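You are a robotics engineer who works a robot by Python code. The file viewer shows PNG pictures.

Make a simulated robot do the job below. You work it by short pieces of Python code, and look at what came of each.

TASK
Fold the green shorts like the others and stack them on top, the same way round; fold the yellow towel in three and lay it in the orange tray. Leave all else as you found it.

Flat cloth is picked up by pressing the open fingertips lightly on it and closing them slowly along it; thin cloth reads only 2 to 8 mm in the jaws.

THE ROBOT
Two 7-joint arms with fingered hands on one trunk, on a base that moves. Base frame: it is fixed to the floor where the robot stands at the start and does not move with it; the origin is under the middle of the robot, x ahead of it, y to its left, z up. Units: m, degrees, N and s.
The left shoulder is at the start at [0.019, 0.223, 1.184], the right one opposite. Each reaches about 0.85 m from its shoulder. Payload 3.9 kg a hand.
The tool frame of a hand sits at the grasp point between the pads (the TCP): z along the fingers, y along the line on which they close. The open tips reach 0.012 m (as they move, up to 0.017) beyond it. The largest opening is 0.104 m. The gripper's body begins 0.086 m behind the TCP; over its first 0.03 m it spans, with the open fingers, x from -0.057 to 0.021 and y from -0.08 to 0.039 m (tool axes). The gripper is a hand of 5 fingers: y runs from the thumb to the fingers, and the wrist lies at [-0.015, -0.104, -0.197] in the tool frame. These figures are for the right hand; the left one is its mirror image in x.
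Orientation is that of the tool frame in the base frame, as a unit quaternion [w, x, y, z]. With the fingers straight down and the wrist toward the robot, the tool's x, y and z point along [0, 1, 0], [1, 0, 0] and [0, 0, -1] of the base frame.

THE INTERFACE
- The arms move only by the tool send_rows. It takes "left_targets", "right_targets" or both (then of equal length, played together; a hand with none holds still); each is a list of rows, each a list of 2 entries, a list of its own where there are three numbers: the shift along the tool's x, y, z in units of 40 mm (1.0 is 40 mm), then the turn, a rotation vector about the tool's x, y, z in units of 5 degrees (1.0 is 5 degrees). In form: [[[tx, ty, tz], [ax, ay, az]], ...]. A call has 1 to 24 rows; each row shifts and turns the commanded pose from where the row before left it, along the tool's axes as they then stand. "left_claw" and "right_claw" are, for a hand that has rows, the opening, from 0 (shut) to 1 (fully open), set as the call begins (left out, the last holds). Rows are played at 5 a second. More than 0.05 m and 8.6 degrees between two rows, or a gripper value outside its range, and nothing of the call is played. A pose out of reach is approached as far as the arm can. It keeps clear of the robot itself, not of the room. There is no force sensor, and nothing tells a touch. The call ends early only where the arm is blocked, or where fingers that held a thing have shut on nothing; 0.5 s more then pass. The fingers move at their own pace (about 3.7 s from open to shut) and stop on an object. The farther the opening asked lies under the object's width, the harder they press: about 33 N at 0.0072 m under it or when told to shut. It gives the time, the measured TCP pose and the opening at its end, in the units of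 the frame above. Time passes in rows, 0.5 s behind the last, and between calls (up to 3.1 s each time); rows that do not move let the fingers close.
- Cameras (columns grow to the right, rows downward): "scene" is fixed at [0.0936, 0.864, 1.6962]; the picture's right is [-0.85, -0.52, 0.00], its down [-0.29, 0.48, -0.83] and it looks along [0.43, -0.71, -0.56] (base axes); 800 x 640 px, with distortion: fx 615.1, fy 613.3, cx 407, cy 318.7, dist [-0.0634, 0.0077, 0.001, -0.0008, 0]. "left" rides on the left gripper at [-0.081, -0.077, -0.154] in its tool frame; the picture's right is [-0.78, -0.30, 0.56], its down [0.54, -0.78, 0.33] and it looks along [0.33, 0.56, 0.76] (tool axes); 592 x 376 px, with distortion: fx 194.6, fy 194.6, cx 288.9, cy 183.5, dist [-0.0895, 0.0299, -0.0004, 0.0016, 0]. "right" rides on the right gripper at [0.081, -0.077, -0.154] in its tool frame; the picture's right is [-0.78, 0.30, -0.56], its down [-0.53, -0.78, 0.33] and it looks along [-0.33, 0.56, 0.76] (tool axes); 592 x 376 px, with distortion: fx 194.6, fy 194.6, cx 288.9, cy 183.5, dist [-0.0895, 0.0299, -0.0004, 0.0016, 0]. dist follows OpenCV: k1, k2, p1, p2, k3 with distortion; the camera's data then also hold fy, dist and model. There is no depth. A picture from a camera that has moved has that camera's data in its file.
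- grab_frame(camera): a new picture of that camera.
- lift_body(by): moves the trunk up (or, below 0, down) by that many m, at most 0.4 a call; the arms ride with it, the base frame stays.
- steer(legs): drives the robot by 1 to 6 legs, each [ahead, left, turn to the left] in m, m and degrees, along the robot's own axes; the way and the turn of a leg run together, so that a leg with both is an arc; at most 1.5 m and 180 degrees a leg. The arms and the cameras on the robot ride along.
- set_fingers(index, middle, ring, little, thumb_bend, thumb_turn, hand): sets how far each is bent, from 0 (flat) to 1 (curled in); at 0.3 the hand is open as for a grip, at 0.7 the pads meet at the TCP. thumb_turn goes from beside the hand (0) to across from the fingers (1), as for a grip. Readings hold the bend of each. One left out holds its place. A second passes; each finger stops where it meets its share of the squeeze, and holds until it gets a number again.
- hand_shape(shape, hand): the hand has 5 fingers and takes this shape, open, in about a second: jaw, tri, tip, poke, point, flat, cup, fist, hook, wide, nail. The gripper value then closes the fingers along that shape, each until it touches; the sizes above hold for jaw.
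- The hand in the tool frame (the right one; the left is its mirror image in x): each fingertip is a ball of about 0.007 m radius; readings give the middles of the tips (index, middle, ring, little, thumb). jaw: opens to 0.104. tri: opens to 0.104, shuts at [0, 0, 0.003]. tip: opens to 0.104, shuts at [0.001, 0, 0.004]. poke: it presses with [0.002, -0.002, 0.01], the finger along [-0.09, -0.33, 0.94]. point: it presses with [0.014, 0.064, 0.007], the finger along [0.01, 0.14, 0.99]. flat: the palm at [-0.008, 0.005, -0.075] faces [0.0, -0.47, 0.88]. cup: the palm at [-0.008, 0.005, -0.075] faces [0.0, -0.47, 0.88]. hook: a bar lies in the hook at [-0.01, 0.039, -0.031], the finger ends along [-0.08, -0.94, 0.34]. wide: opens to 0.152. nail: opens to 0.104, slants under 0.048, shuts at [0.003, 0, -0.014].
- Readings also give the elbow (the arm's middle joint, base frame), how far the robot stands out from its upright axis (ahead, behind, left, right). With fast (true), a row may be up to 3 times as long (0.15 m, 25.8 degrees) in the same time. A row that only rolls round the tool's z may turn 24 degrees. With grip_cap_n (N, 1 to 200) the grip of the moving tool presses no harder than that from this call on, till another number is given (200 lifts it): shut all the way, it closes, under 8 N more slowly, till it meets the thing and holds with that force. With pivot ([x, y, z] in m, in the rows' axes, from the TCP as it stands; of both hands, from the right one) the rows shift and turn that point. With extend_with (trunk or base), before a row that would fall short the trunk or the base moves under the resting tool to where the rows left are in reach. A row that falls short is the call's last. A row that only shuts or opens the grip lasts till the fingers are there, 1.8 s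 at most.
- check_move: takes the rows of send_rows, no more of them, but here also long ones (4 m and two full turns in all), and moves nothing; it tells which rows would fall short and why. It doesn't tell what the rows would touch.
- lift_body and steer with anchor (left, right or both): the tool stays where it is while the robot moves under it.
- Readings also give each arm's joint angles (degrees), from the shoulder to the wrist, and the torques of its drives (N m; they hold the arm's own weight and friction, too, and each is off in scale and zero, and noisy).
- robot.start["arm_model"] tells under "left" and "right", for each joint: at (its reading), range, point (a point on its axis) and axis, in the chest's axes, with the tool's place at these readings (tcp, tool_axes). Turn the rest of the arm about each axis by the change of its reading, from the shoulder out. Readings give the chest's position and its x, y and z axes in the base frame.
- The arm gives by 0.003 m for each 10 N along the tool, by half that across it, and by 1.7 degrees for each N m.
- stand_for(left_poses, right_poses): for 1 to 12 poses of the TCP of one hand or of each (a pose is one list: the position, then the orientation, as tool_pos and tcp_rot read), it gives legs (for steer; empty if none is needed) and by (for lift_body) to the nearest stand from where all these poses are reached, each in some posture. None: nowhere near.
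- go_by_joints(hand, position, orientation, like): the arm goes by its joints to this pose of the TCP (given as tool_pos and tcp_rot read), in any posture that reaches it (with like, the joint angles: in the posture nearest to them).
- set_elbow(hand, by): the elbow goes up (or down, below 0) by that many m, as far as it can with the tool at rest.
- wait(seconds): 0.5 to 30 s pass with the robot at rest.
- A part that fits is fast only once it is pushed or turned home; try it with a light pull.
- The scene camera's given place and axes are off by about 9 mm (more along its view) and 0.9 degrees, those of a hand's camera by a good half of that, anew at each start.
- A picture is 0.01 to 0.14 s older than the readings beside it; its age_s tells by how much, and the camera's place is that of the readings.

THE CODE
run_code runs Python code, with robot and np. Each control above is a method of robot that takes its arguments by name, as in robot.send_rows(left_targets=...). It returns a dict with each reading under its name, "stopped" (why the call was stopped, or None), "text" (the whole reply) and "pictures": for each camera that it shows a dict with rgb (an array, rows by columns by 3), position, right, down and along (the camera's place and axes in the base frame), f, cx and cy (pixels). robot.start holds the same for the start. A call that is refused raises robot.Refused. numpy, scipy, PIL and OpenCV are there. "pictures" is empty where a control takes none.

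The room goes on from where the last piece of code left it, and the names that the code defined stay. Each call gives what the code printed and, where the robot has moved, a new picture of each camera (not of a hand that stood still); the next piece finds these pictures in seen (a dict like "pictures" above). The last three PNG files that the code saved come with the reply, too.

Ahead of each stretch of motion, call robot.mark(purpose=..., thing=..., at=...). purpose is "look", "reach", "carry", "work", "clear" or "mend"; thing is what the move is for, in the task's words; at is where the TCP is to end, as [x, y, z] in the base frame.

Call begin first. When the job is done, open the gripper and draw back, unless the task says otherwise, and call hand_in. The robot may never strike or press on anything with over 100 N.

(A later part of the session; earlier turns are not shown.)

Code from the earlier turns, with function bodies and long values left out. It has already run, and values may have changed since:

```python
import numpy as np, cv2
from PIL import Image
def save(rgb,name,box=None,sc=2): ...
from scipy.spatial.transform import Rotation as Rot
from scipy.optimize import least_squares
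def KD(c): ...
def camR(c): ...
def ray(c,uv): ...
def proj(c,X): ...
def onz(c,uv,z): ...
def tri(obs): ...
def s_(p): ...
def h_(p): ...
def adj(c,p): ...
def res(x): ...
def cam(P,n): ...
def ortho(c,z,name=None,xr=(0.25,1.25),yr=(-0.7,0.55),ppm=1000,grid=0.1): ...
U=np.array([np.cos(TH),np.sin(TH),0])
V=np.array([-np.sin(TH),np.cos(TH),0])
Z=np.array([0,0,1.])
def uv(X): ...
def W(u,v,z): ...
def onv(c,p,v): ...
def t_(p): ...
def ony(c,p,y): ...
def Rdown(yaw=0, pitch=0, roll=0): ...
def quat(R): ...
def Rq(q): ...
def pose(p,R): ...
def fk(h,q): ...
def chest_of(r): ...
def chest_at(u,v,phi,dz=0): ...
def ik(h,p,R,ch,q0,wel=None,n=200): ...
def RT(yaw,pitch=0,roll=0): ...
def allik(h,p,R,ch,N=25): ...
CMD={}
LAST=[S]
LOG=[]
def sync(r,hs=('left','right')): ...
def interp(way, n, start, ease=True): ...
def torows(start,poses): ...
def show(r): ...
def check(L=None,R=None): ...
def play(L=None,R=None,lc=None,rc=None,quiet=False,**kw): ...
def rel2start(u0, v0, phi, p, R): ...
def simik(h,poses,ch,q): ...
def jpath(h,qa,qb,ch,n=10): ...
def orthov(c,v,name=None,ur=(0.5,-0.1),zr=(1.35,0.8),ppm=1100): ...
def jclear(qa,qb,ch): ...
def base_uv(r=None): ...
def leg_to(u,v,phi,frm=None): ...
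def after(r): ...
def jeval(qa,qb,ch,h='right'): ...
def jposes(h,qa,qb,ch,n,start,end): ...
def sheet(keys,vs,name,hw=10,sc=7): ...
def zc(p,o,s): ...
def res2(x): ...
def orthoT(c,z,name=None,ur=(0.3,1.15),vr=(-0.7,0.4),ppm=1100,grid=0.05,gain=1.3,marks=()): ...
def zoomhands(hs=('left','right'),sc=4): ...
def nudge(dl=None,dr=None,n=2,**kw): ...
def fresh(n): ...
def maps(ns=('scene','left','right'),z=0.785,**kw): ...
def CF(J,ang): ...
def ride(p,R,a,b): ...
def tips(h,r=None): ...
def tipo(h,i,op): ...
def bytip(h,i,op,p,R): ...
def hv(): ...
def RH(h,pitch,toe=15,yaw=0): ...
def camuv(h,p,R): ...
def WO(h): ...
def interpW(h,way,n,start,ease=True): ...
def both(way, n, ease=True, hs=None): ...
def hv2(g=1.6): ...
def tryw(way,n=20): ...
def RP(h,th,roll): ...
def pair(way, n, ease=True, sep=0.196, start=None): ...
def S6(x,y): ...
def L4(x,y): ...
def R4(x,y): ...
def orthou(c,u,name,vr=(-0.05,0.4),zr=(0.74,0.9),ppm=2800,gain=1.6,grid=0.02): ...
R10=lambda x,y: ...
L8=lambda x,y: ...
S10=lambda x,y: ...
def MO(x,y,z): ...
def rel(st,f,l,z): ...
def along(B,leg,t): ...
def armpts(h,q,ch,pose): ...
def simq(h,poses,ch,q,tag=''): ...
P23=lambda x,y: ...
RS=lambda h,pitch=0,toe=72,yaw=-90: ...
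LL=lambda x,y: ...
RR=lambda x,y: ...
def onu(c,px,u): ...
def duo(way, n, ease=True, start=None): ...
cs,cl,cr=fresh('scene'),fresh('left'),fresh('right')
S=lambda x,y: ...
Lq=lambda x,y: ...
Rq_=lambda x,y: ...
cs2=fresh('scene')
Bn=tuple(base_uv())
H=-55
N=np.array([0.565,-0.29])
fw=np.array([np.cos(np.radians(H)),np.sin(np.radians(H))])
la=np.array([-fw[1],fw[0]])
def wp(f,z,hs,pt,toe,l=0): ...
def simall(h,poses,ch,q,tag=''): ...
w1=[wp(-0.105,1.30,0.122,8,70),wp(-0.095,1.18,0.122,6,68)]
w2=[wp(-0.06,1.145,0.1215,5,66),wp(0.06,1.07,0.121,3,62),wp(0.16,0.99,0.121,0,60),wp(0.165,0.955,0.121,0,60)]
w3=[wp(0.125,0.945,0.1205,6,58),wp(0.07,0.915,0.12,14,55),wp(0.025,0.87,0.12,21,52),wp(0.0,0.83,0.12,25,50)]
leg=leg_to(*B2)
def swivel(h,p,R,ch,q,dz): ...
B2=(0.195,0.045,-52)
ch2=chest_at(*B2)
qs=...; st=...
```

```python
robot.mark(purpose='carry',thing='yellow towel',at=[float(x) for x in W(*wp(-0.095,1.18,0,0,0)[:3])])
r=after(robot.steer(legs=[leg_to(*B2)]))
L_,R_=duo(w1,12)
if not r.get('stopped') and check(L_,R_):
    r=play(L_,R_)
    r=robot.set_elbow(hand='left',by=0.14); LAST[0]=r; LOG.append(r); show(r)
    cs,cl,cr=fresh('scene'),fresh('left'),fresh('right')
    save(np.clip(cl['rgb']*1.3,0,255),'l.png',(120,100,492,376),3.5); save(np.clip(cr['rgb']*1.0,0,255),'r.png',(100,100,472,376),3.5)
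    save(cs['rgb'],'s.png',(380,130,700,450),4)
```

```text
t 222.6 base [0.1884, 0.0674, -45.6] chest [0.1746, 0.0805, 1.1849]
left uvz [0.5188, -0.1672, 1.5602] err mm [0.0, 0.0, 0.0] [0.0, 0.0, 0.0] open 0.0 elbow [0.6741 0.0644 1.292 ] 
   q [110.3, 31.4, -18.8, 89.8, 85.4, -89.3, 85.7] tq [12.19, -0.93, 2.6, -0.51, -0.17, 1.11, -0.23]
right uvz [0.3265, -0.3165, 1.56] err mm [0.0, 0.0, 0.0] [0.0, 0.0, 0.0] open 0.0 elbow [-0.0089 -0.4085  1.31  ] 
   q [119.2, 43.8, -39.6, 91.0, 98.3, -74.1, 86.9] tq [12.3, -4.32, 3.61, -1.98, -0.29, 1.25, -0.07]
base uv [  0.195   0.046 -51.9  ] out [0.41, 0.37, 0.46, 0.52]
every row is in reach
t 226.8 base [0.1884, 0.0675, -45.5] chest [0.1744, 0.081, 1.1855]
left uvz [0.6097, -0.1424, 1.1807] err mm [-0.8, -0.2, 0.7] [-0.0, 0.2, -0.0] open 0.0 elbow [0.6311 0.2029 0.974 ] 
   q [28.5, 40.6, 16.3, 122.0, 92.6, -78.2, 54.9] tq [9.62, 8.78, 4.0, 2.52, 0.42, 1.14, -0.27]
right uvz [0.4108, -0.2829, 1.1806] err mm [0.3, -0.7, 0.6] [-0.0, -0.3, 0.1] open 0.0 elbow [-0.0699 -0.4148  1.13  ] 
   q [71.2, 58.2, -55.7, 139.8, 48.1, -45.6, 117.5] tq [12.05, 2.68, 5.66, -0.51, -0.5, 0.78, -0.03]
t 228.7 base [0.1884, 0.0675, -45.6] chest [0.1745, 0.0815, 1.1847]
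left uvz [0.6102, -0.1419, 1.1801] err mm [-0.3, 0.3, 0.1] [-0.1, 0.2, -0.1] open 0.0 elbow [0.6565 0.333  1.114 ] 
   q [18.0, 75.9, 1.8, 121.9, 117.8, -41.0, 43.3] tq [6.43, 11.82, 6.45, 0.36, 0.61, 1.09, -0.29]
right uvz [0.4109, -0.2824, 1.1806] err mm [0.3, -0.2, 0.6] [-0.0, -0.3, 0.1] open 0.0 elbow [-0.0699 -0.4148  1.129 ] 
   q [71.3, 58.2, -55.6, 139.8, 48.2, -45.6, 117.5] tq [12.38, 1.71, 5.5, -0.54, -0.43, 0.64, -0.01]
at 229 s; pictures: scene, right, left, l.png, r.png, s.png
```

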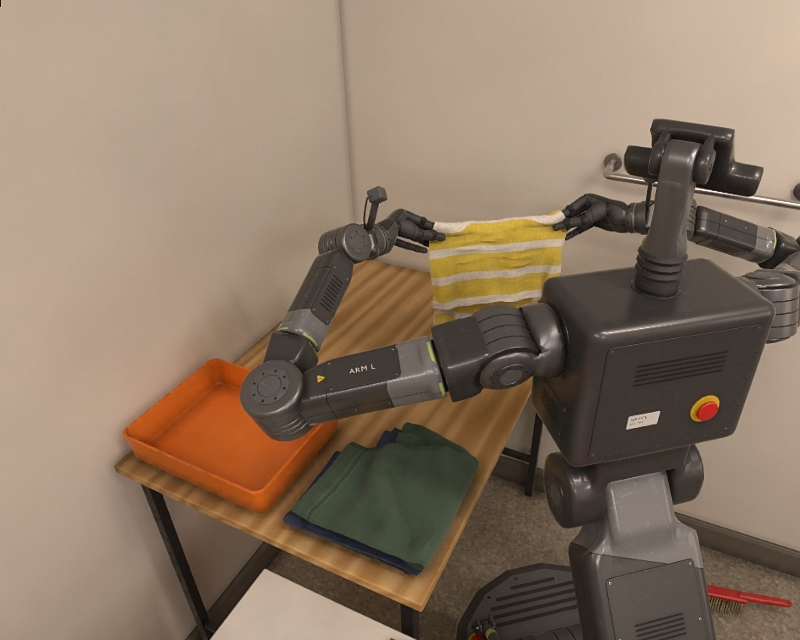

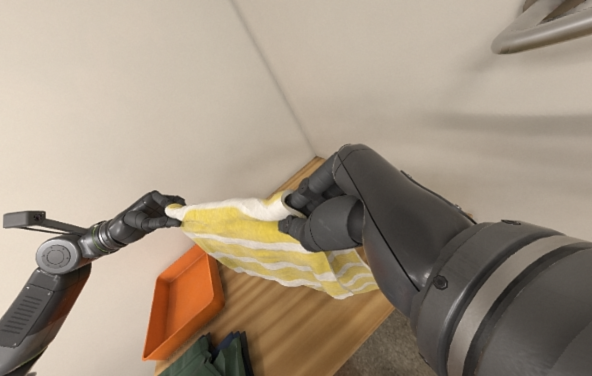

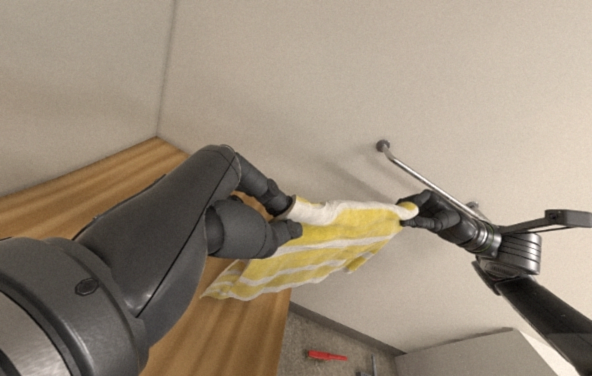

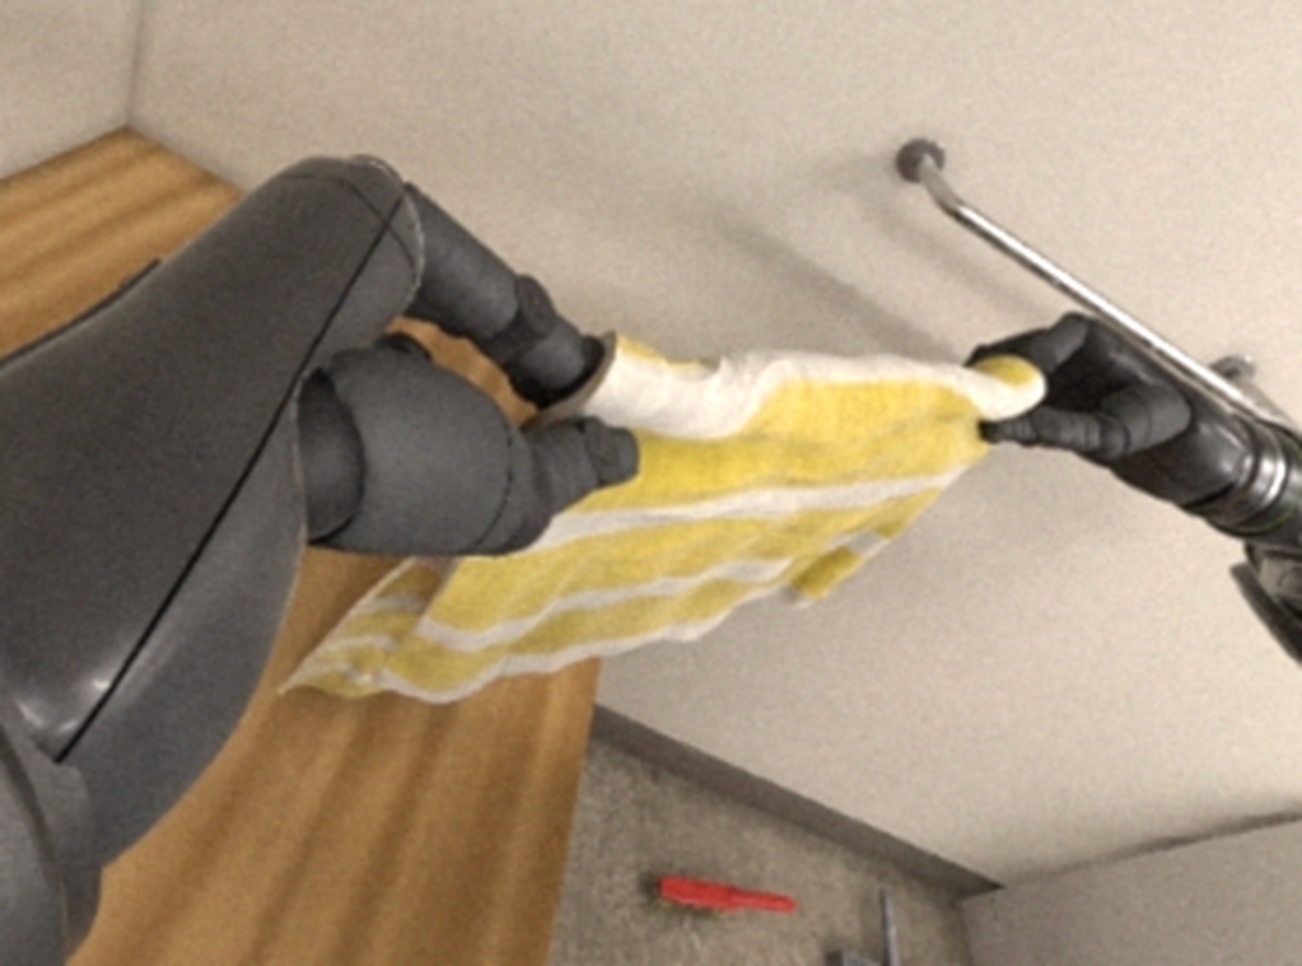

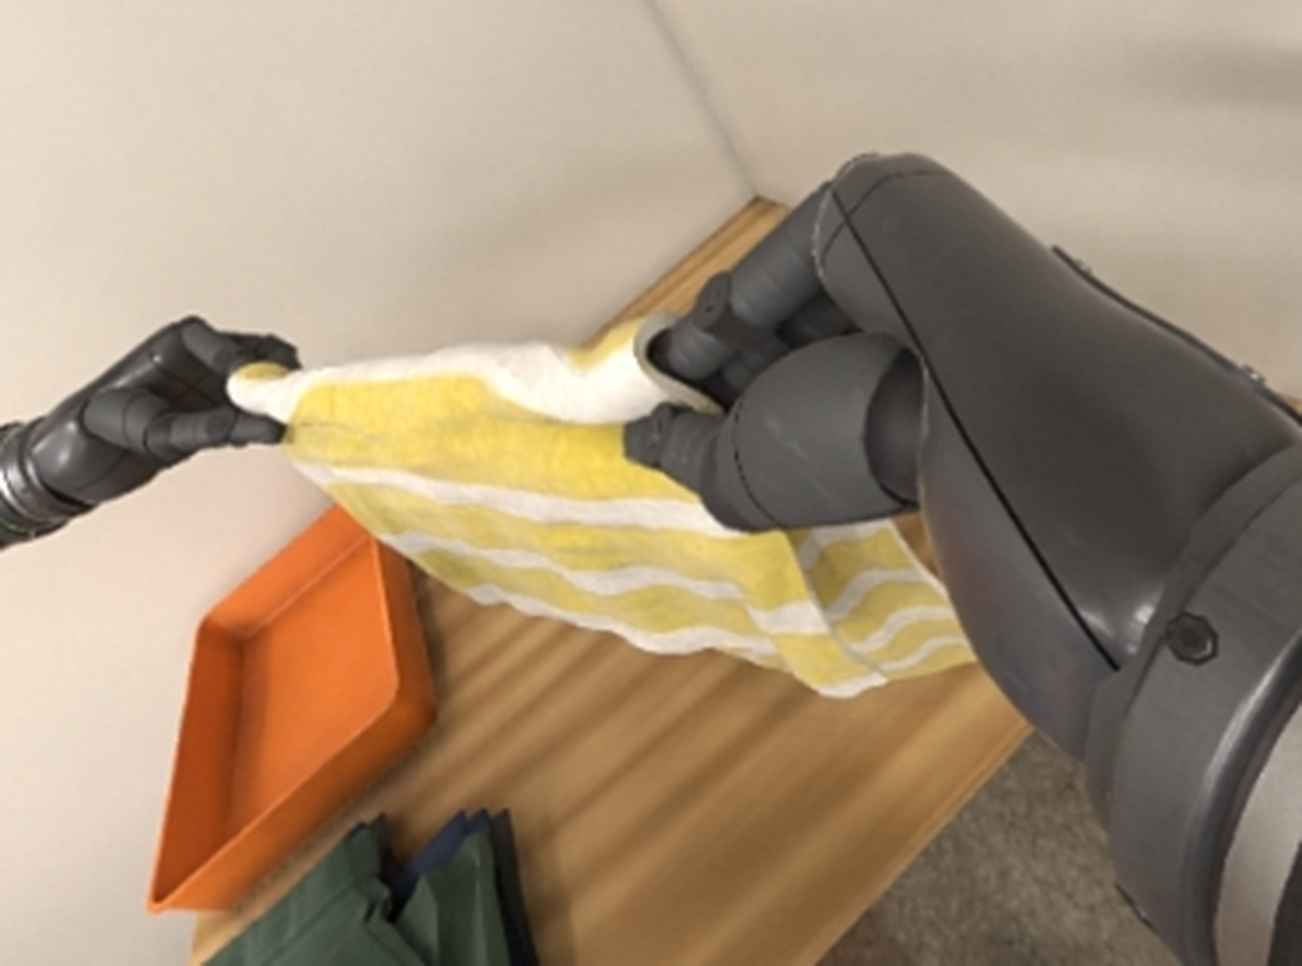

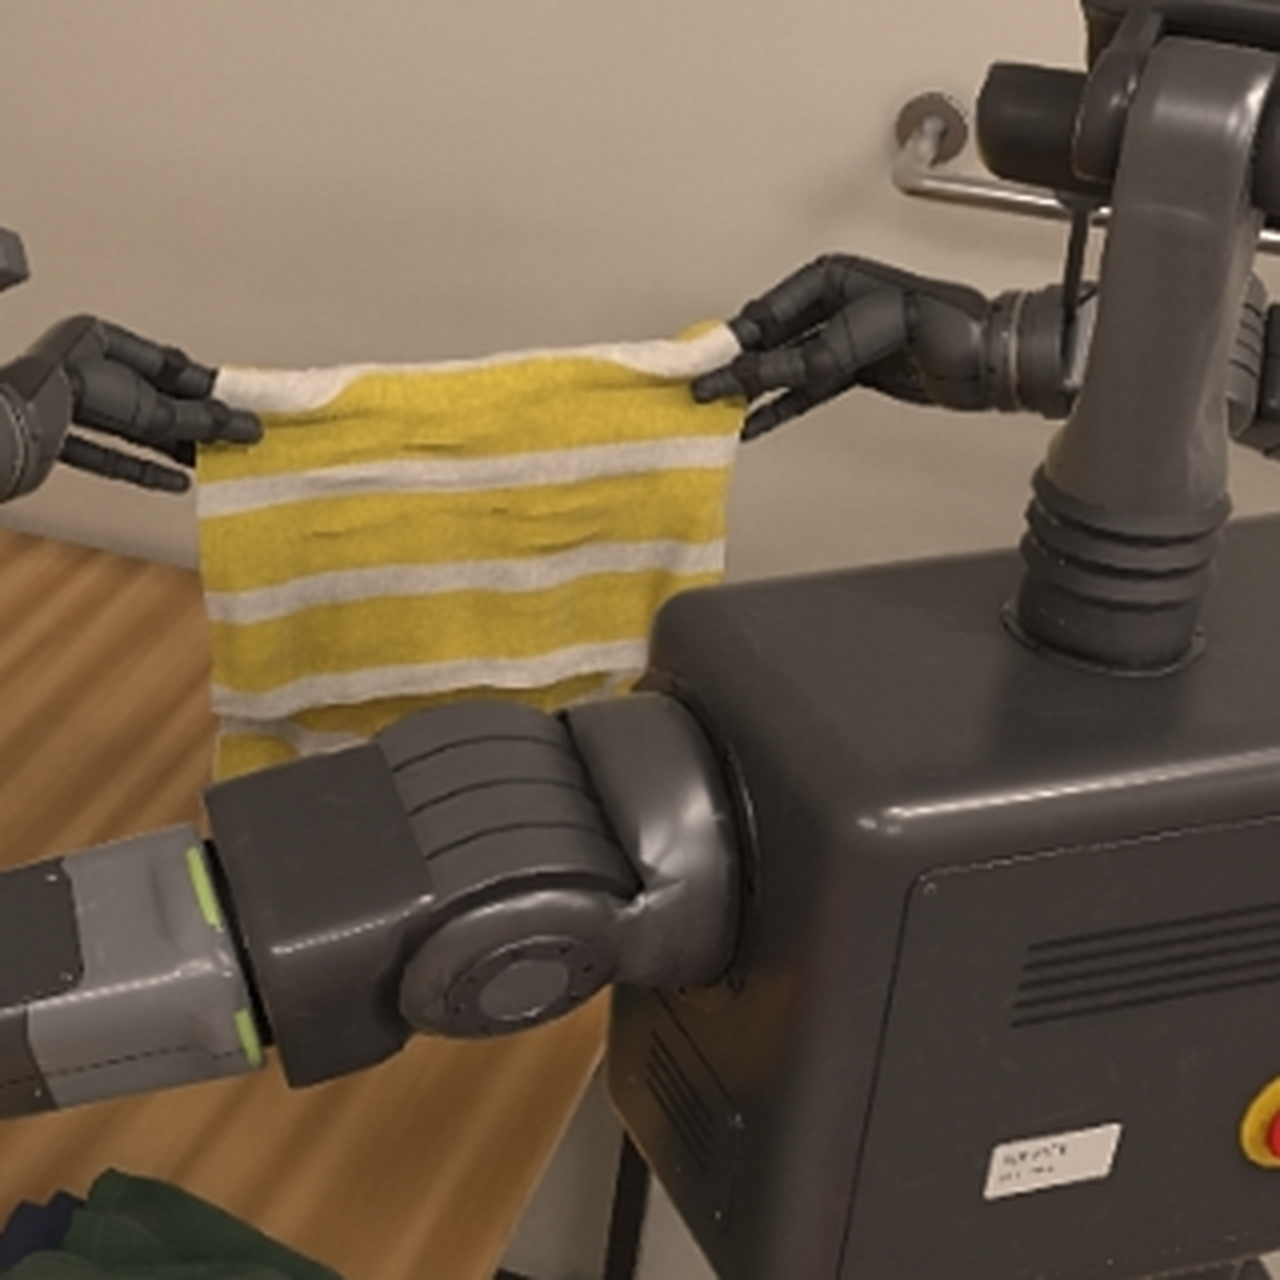

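```python
ch=chest_of(LAST[0])
w2=[wp(-0.06,1.148,0.1215,5,67),wp(0.04,1.122,0.1215,4,65),wp(0.13,1.073,0.121,3,63),wp(0.195,1.02,0.121,2,61),wp(0.195,0.99,0.121,1,60),wp(0.178,0.962,0.121,0,60)]
L_,R_=duo(w2,16)
simall('left',L_,ch,LAST[0]['left_joint angles']); simall('right',R_,ch,LAST[0]['right_joint angles'])
def orthoF(c,z,name=None,fr=(-0.15,0.3),lr=(-0.25,0.25),ppm=2000,gain=1.2,grid=0.05,org=None,hd=None):
    o=N if org is None else np.array(org); a=np.radians(H if hd is None else hd); f_=np.array([np.cos(a),np.sin(a)]); l_=np.array([-f_[1],f_[0]])
    fs=np.arange(fr[1],fr[0],-1/ppm); ls=np.arange(lr[1],lr[0],-1/ppm); Y,X=np.meshgrid(ls,fs)
    P=o+X.ravel()[:,None]*f_+Y.ravel()[:,None]*l_; Wd=P[:,:1]*U+P[:,1:]*V+z*Z
    p=proj(c,Wd); q=(Wd-c['position'])@camR(c).T
    p[(q[:,2]<0.02)|(np.hypot(q[:,0],q[:,1])/np.maximum(q[:,2],1e-6)>2.3)]=-10
    im=cv2.remap(np.asarray(c['rgb']).astype(np.uint8),p[:,0].reshape(X.shape).astype(np.float32),p[:,1].reshape(X.shape).astype(np.float32),cv2.INTER_CUBIC)
    im=np.ascontiguousarray(np.clip(im*gain,0,255).astype(np.uint8)); ov=im.copy(); tx=[]
    for g in np.arange(np.ceil(fr[0]/grid)*grid,fr[1],grid):
        r=int(round((fr[1]-g)*ppm)); cv2.line(ov,(0,r),(im.shape[1],r),(0,0,255),1); tx.append(('%.2f'%g,(2,r-2)))
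    for g in np.arange(np.ceil(lr[0]/grid)*grid,lr[1],grid):
        r=int(round((lr[1]-g)*ppm)); cv2.line(ov,(r,0),(r,im.shape[0]),(0,0,255),1); tx.append(('%.2f'%g,(r+2,12)))
    im=cv2.addWeighted(im,0.7,ov,0.3,0)
    for t,o_ in tx: cv2.putText(im,t,o_,0,0.4,(0,255,255),1)
    if name: Image.fromarray(im).save(name)
    return im
def fl(X): p=uv(X); return np.round([(p[:2]-N)@fw,(p[:2]-N)@la,p[2]],4)
if check(L_,R_):
    robot.mark(purpose='work',thing='yellow towel',at=[float(x) for x in W(*wp(0,0.83,0,0,0)[:3])])
    r=play(L_,R_)
    cs,cl,cr=fresh('scene'),fresh('left'),fresh('right')
    orthoF(cl,0.786,'m_l.png'); orthoF(cr,0.786,'m_r.png'); save(cs['rgb'],'s.png',(330,220,590,420),5)
```

```text
left [60, 27, -32, 44, 100, -58, 2] err 0.0 elbow [0.65 0.05 1.04] minv [0.66 0.03 1.06] wrist [ 0.85 -0.18  1.05] q6 [-60. -42.] q4 [ 38. 120.]
 right [65, 30, -67, 67, 94, -26, 40] err 0.0 elbow [ 0.08 -0.41  1.06] minv [ 0.02 -0.43  1.12] wrist [ 0.36 -0.52  1.05] q6 [-44. -26.] q4 [ 64. 138.]
every row is in reach
t 233.5 base [0.1884, 0.0675, -45.5] chest [0.1763, 0.0794, 1.1851]
left uvz [0.7656, -0.3662, 0.9621] err mm [-0.6, 0.1, 0.1] [0.1, -0.0, 0.3] open 0.0 elbow [0.6528 0.0537 1.038 ] 
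   q [59.0, 27.5, -30.8, 45.8, 98.3, -58.0, 3.6] tq [18.47, 4.58, 4.51, 5.09, 1.12, 0.46, -0.33]
right uvz [0.5678, -0.5058, 0.963] err mm [-0.1, -0.6, 1.0] [0.0, -0.0, -0.0] open 0.0 elbow [ 0.0772 -0.413   1.071 ] 
   q [67.7, 31.0, -71.5, 68.1, 96.1, -23.5, 41.0] tq [21.11, 2.13, 5.82, 2.52, 0.13, 1.11, 0.02]
at 235 s; pictures: scene, right, left, m_l.png, m_r.png, s.png
```

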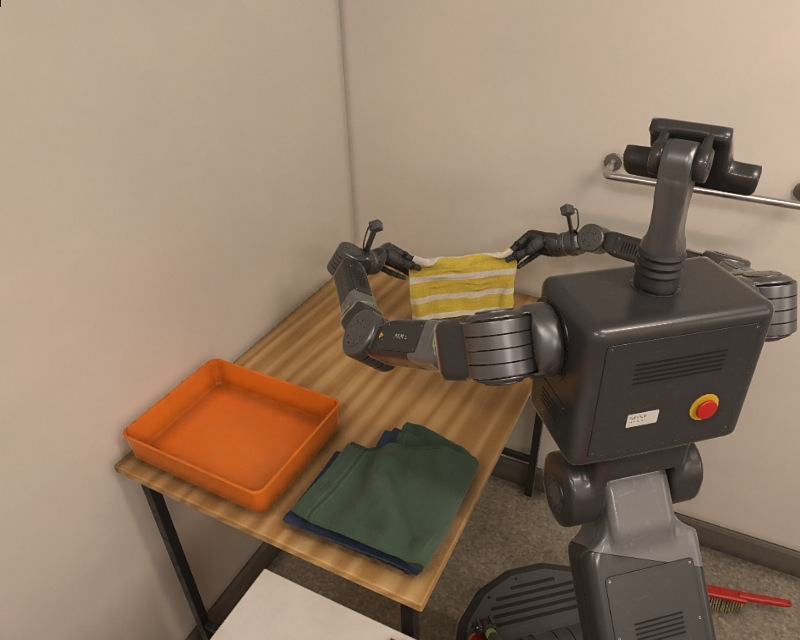

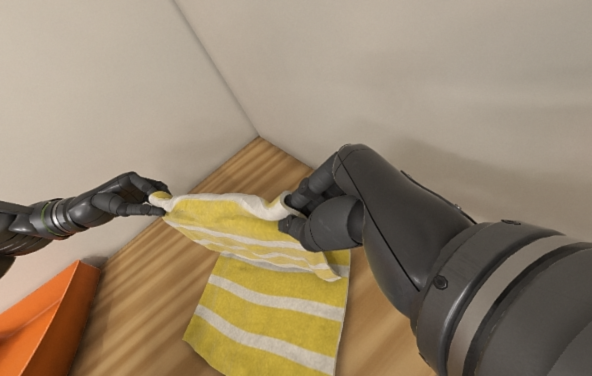

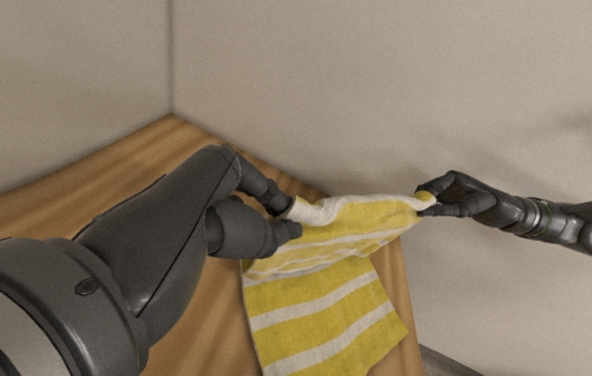

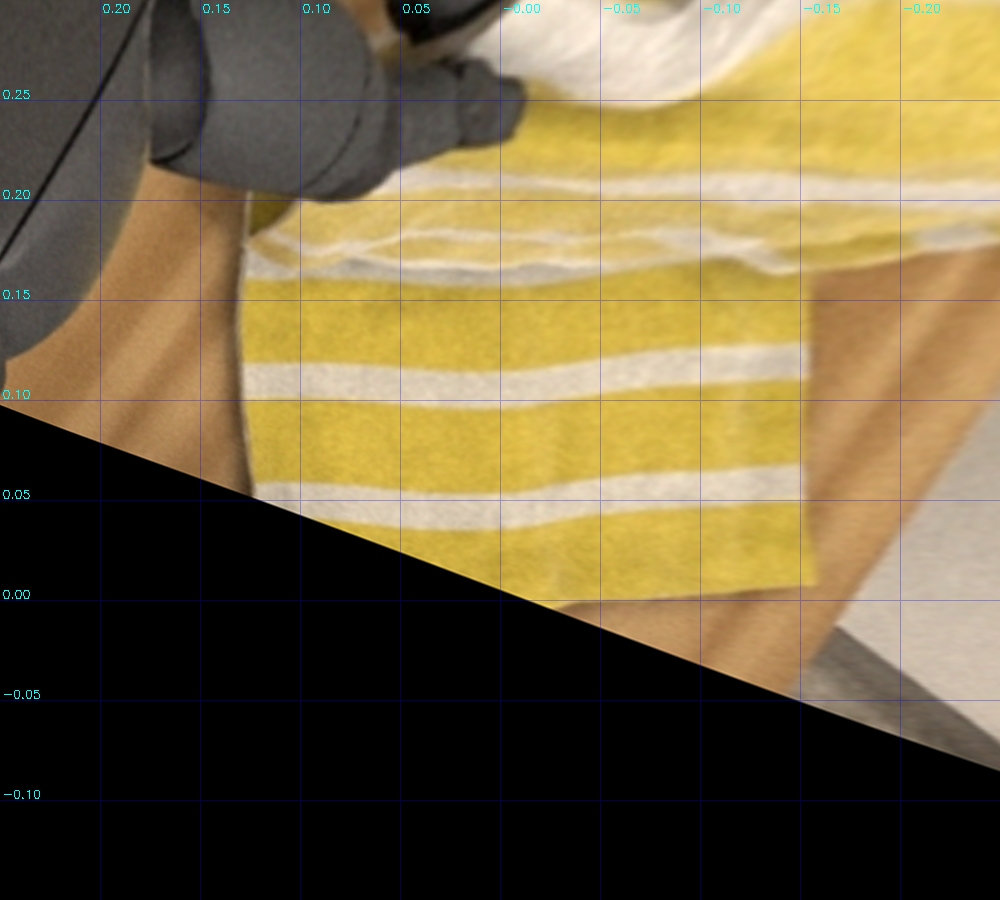

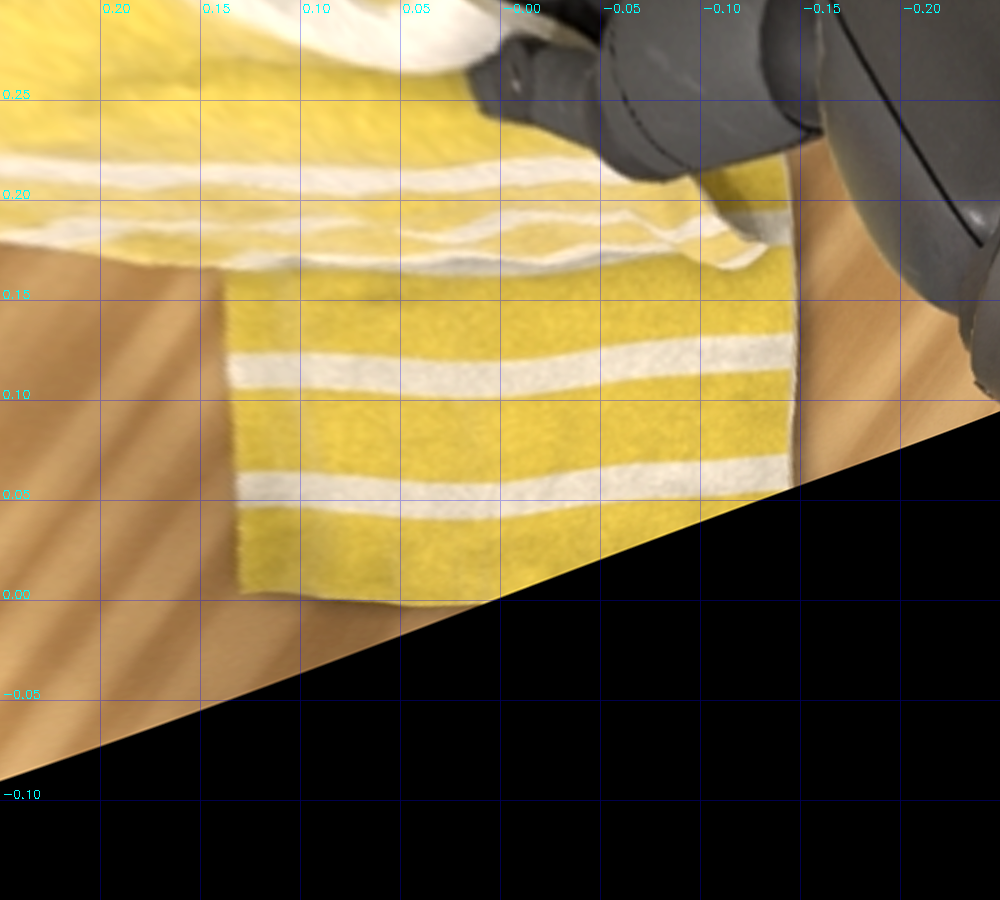

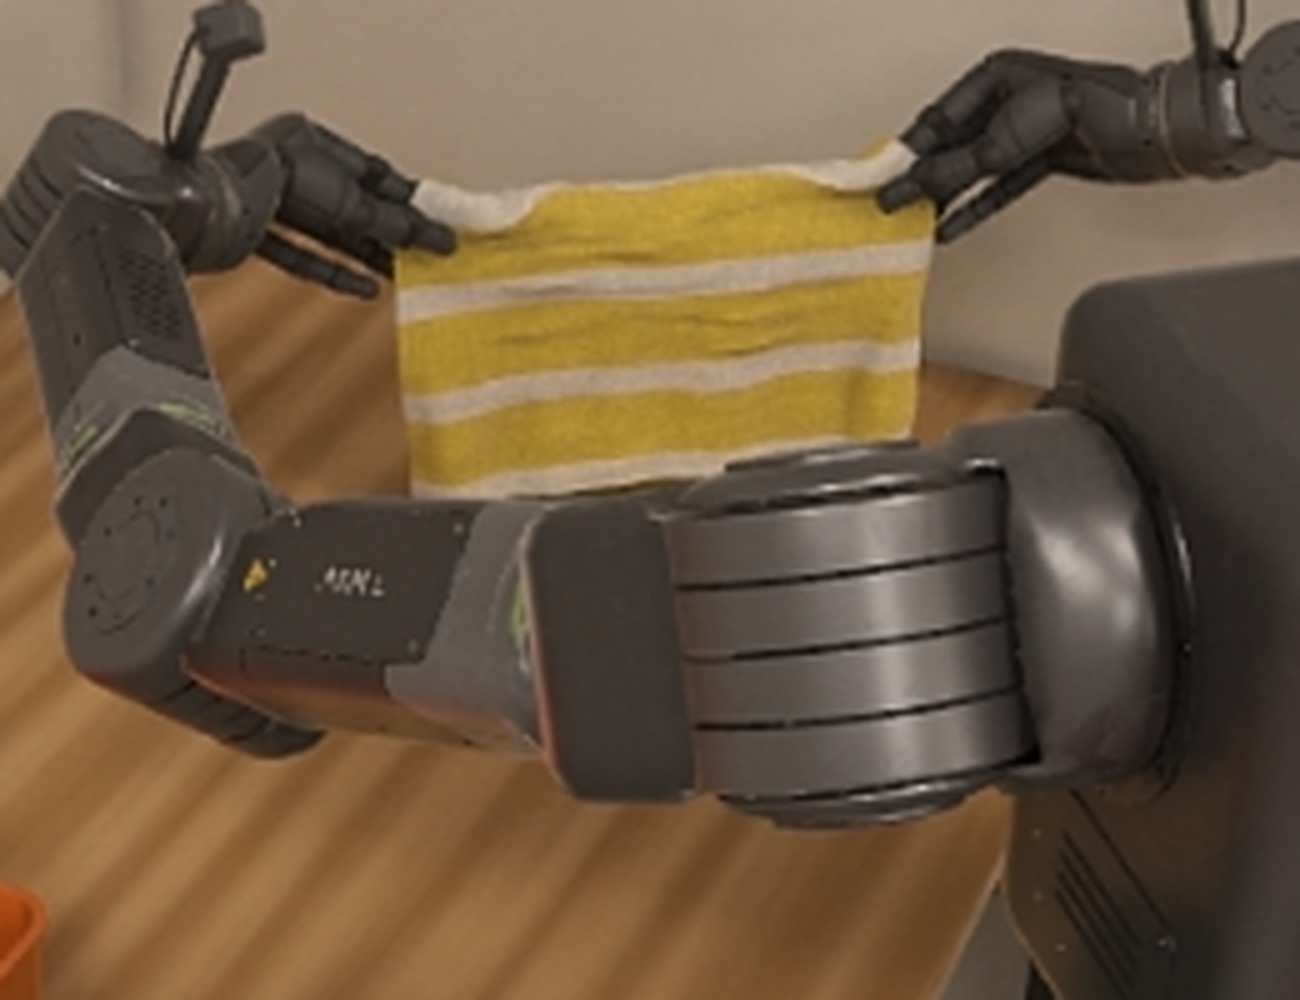

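```python
ch=chest_of(LAST[0])
w3=[wp(0.191,0.958,0.121,0,60,-0.005),wp(0.162,0.947,0.121,3,59,-0.007),wp(0.12,0.929,0.1205,7,57,-0.008),wp(0.075,0.895,0.12,11,54,-0.008),wp(0.04,0.857,0.1195,15,51,-0.008),wp(0.024,0.83,0.119,17,50,-0.008)]
L_,R_=duo(w3,16)
simall('left',L_,ch,LAST[0]['left_joint angles']); simall('right',R_,ch,LAST[0]['right_joint angles'])
if check(L_,R_):
    r=play(L_,R_)
    cs,cl,cr=fresh('scene'),fresh('left'),fresh('right')
    save(np.clip(cl['rgb']*1.3,0,255),'l.png',(150,100,522,376),3.5); save(np.clip(cr['rgb']*1.0,0,255),'r.png',(70,100,442,376),3.5); save(cs['rgb'],'s.png',(330,240,590,440),5)
```

```text
left [16, 39, -21, 87, 99, -33, -13] err 0.0 elbow [0.59 0.23 0.94] minv [0.65 0.04 1.04] wrist [ 0.72 -0.04  0.91] q6 [-58. -33.] q4 [41. 87.]
 right [24, 34, -47, 99, 20, -18, 70] err 0.0 elbow [-0.03 -0.31  0.93] minv [ 0.06 -0.41  1.06] wrist [ 0.27 -0.37  0.91] q6 [-25. -17.] q4 [65. 99.]
every row is in reach
t 239.7 base [0.1884, 0.0675, -45.5] chest [0.1747, 0.081, 1.1854]
left uvz [0.6692, -0.2458, 0.8301] err mm [-0.5, 0.1, 0.1] [-0.0, 0.2, -0.1] open 0.0 elbow [0.5914 0.2265 0.939 ] 
   q [16.6, 39.1, -22.3, 86.3, 100.3, -32.4, -13.7] tq [10.47, 8.31, 5.66, 5.71, 0.76, 0.55, -0.25]
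right uvz [0.4751, -0.3824, 0.831] err mm [0.4, 0.1, 1.0] [0.2, -0.1, 0.0] open 0.0 elbow [-0.0315 -0.3124  0.936 ] 
   q [25.3, 35.2, -49.4, 98.2, 17.2, -17.7, 75.1] tq [13.04, 2.99, 4.93, 5.01, -0.16, 0.91, -0.13]
at 240 s; pictures: scene, right, left, l.png, r.png, s.png
```

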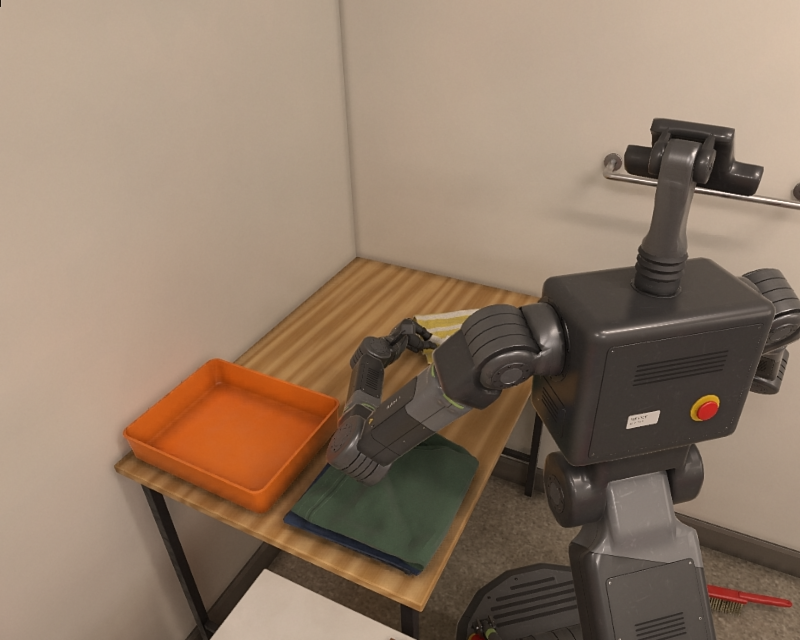

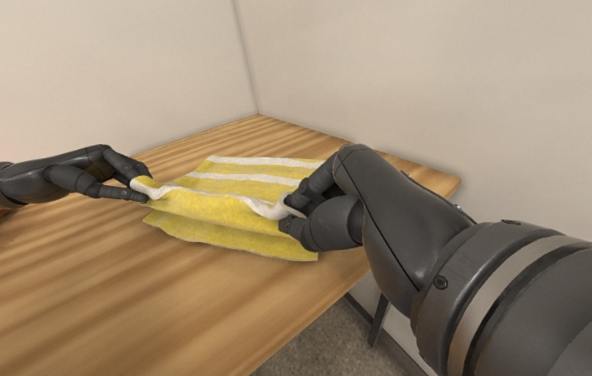

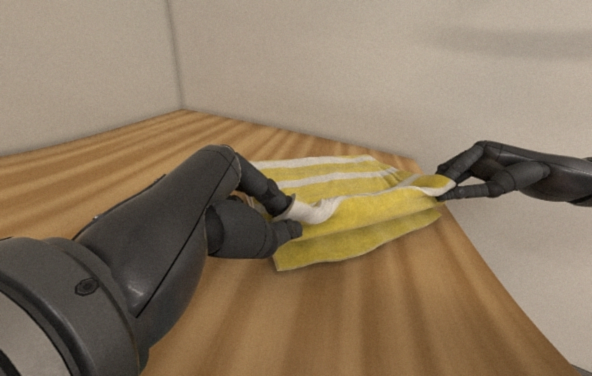

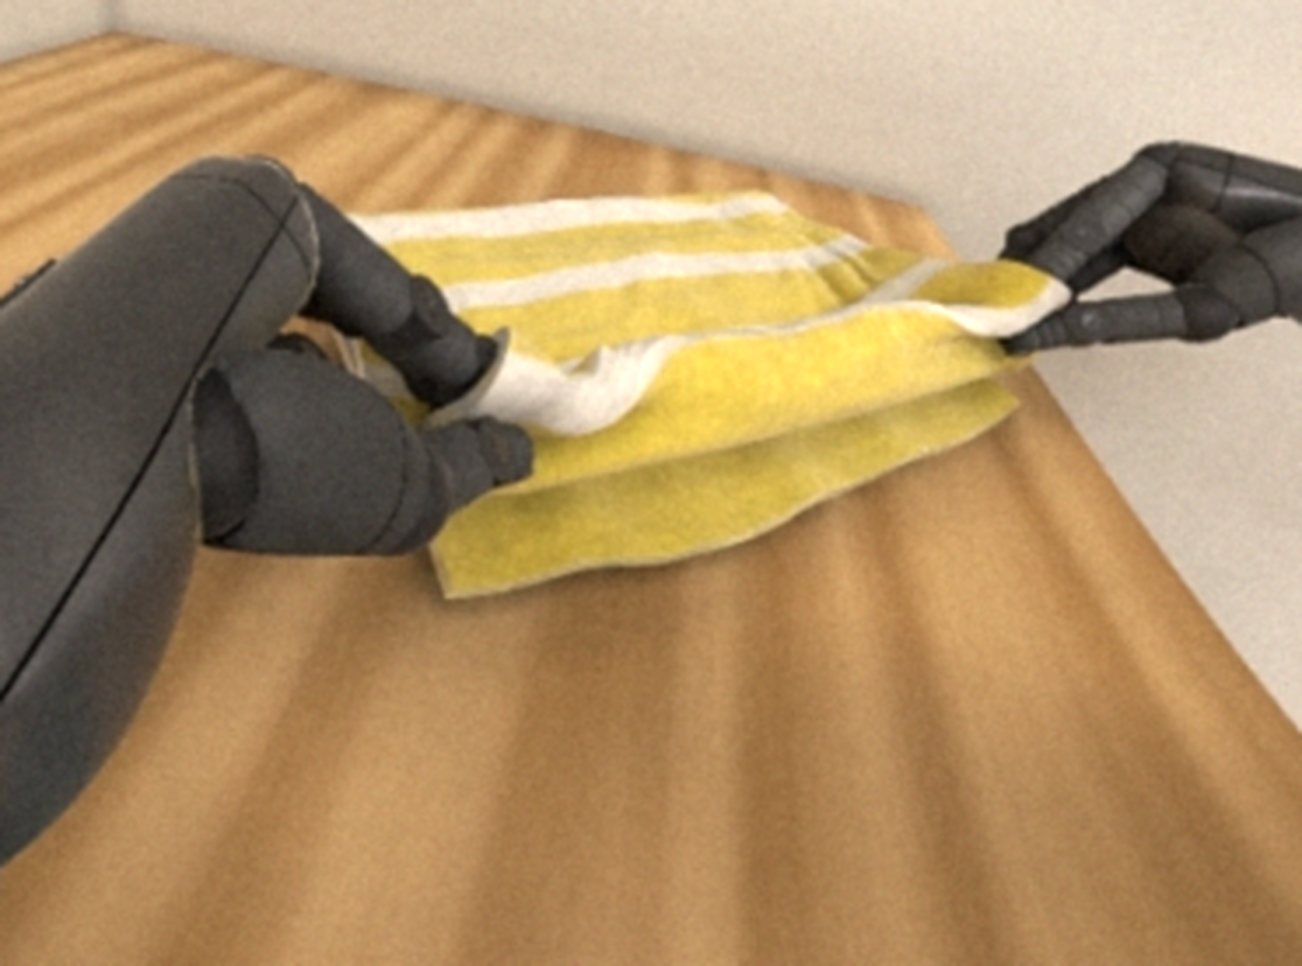

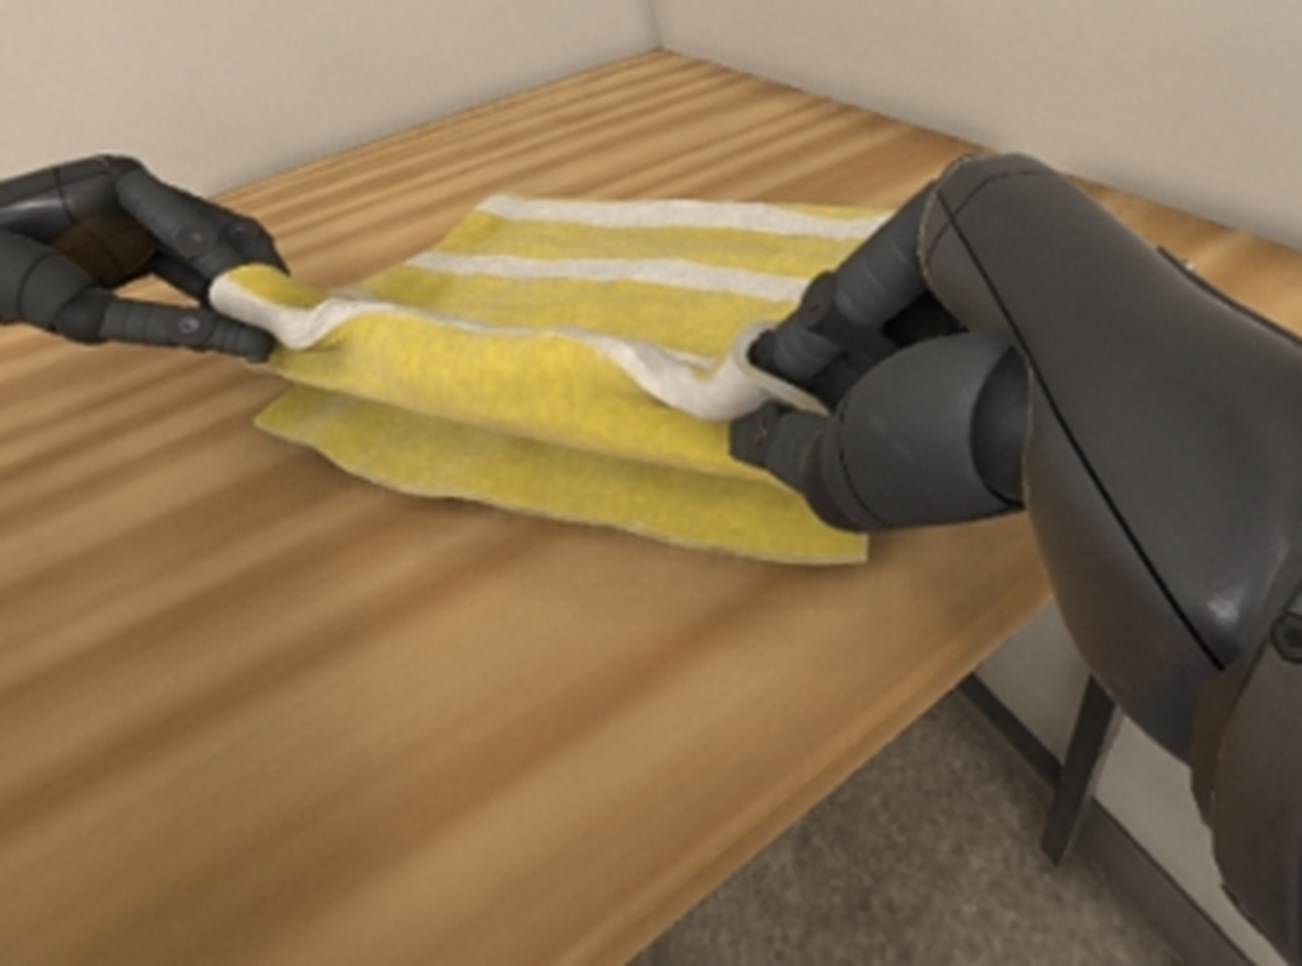

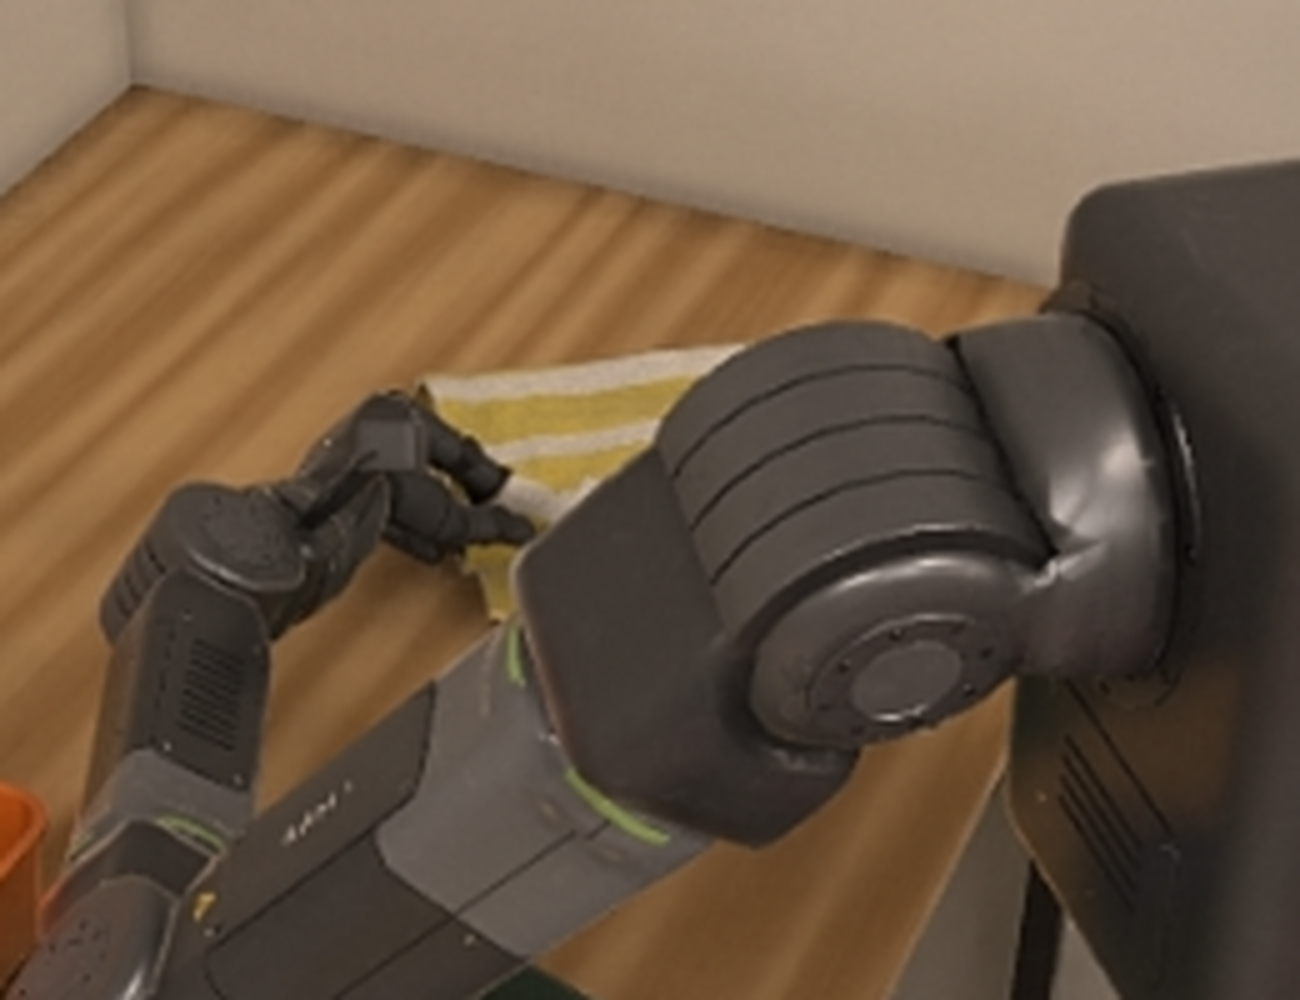

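```python
Lq=lambda x,y:(150+x/3.5,100+y/3.5); Rq_=lambda x,y:(70+x/3.5,100+y/3.5); S=lambda x,y:(330+x/5,240+y/5)
for nm,o in dict(CL=[(cl,Lq(446,598)),(cr,Rq_(255,423))],CR=[(cl,Lq(1018,402)),(cr,Rq_(867,562))],farL=[(cr,Rq_(492,196)),(cs,S(425,378))],
   ridge1=[(cl,Lq(670,340)),(cr,Rq_(365,303))],ridge2=[(cl,Lq(905,302)),(cr,Rq_(595,340))]).items():
    X,e=tri(o); print(nm,fl(X),e)
print('farR',fl(onz(cl,Lq(765,192),0.81)))
for p in [(560,487),(700,455),(900,402)]: print('nose L',[fl(onz(cl,Lq(*p),z)).tolist() for z in (0.80,0.815)])
print([fl(W(*t)) for t in tips('left')]); print([fl(W(*t)) for t in tips('right')])
```

```text
CL [0.0041 0.1245 0.7866] [0.0022, 0.0022]
CR [ 0.0138 -0.1551  0.787 ] [0.0008, 0.0008]
farL [0.1855 0.1239 0.8077] [0.0012, 0.0012]
ridge1 [0.0359 0.046  0.8405] [0.0015, 0.0015]
ridge2 [ 0.0356 -0.0644  0.8397] [0.0006, 0.0006]
farR [ 0.1769 -0.1305  0.81  ]
nose L [[0.0195, 0.0834, 0.8], [0.0091, 0.092, 0.815]]
nose L [[0.0188, 0.0305, 0.8], [0.0085, 0.044, 0.815]]
nose L [[0.0197, -0.0712, 0.8], [0.0093, -0.0482, 0.815]]
[array([0.0287, 0.1031, 0.8345]), array([0.0304, 0.1122, 0.8241]), array([0.0296, 0.1281, 0.8099]), array([0.0314, 0.148 , 0.8067]), array([0.0159, 0.1068, 0.8253])]
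[array([ 0.0265, -0.1202,  0.8345]), array([ 0.0286, -0.1306,  0.8196]), array([ 0.0296, -0.1443,  0.8099]), array([ 0.0333, -0.1637,  0.8071]), array([ 0.0187, -0.1246,  0.8274])]
at 240 s; pictures: none, as the robot has not moved
```

```python
def hp(h,f,l,z,pt,toe,hd=None): p=N+f*fw+l*la; return (W(p[0],p[1],z),RH(h,pt,toe,H if hd is None else hd))
La=interp([hp('left',0.007,0.111,0.827,20,50)],3,CMD['left'],False); Ra=interp([hp('right',0.012,-0.128,0.826,20,50)],3,CMD['right'],False)
r=play(La,Ra,quiet=True)
Lb=interp([hp('left',0.001,0.113,0.827,20,50)],3,CMD['left'],False); Rb=interp([hp('right',0.006,-0.130,0.826,20,50)],3,CMD['right'],False)
Lc=interp([hp('left',-0.003,0.158,0.829,20,50),hp('left',0.0,0.175,0.87,14,42),hp('left',0.02,0.175,0.93,8,28)],12,Lb[-1])
Rc=interp([hp('right',0.002,-0.177,0.828,20,50),hp('right',0.005,-0.192,0.87,14,42),hp('right',0.02,-0.18,0.93,8,28)],12,Rb[-1])
ch=chest_of(LAST[0]); simall('left',Lb+Lc,ch,LAST[0]['left_joint angles']); simall('right',Rb+Rc,ch,LAST[0]['right_joint angles'])
if check(Lb+Lc,Rb+Rc):
    robot.mark(purpose='clear',thing='yellow towel',at=[float(x) for x in (Lc[-1][0]+Rc[-1][0])/2])
    r=play(Lb+Lc,Rb+Rc,0.22,0.22)
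    cs,cl,cr=fresh('scene'),fresh('left'),fresh('right')
    orthoF(cl,0.795,'m_l.png',fr=(-0.08,0.28),lr=(-0.22,0.2),ppm=2600); orthoF(cr,0.795,'m_r.png',fr=(-0.08,0.28),lr=(-0.22,0.2),ppm=2600,gain=1.0); save(cs['rgb'],'s.png',(330,240,590,440),5)
```

```text
left [31, 56, -28, 104, 67, -51, 31] err 0.0 elbow [0.66 0.25 1.02] minv [0.58 0.25 0.93] wrist [ 0.73 -0.04  1.08] q6 [-51. -30.] q4 [ 87. 104.]
 right [45, 44, -52, 116, 33, -61, 73] err 0.0 elbow [-0.03 -0.38  1.01] minv [-0.03 -0.38  1.01] wrist [ 0.27 -0.37  1.08] q6 [-61. -11.] q4 [100. 116.]
every row is in reach
t 245.1 base [0.1884, 0.0675, -45.5] chest [0.1752, 0.0809, 1.1846]
left uvz [0.7192, -0.2062, 0.93] err mm [-0.6, -0.2, 0.0] [0.1, -0.0, 0.2] open 0.0235 elbow [0.6623 0.2488 1.034 ] 
   q [32.8, 57.4, -30.3, 103.8, 67.4, -48.9, 31.9] tq [10.55, 8.31, 7.06, 3.49, 0.24, 0.84, -0.21]
right uvz [0.4292, -0.41, 0.931] err mm [0.2, -0.3, 1.0] [-0.1, 0.0, -0.0] open 0.0227 elbow [-0.0265 -0.3854  1.018 ] 
   q [46.6, 44.3, -53.7, 116.8, 32.3, -60.8, 74.2] tq [13.42, 3.76, 5.49, 3.21, -0.44, 0.81, 0.08]
at 245 s; pictures: scene, right, left, m_l.png, m_r.png, s.png
```

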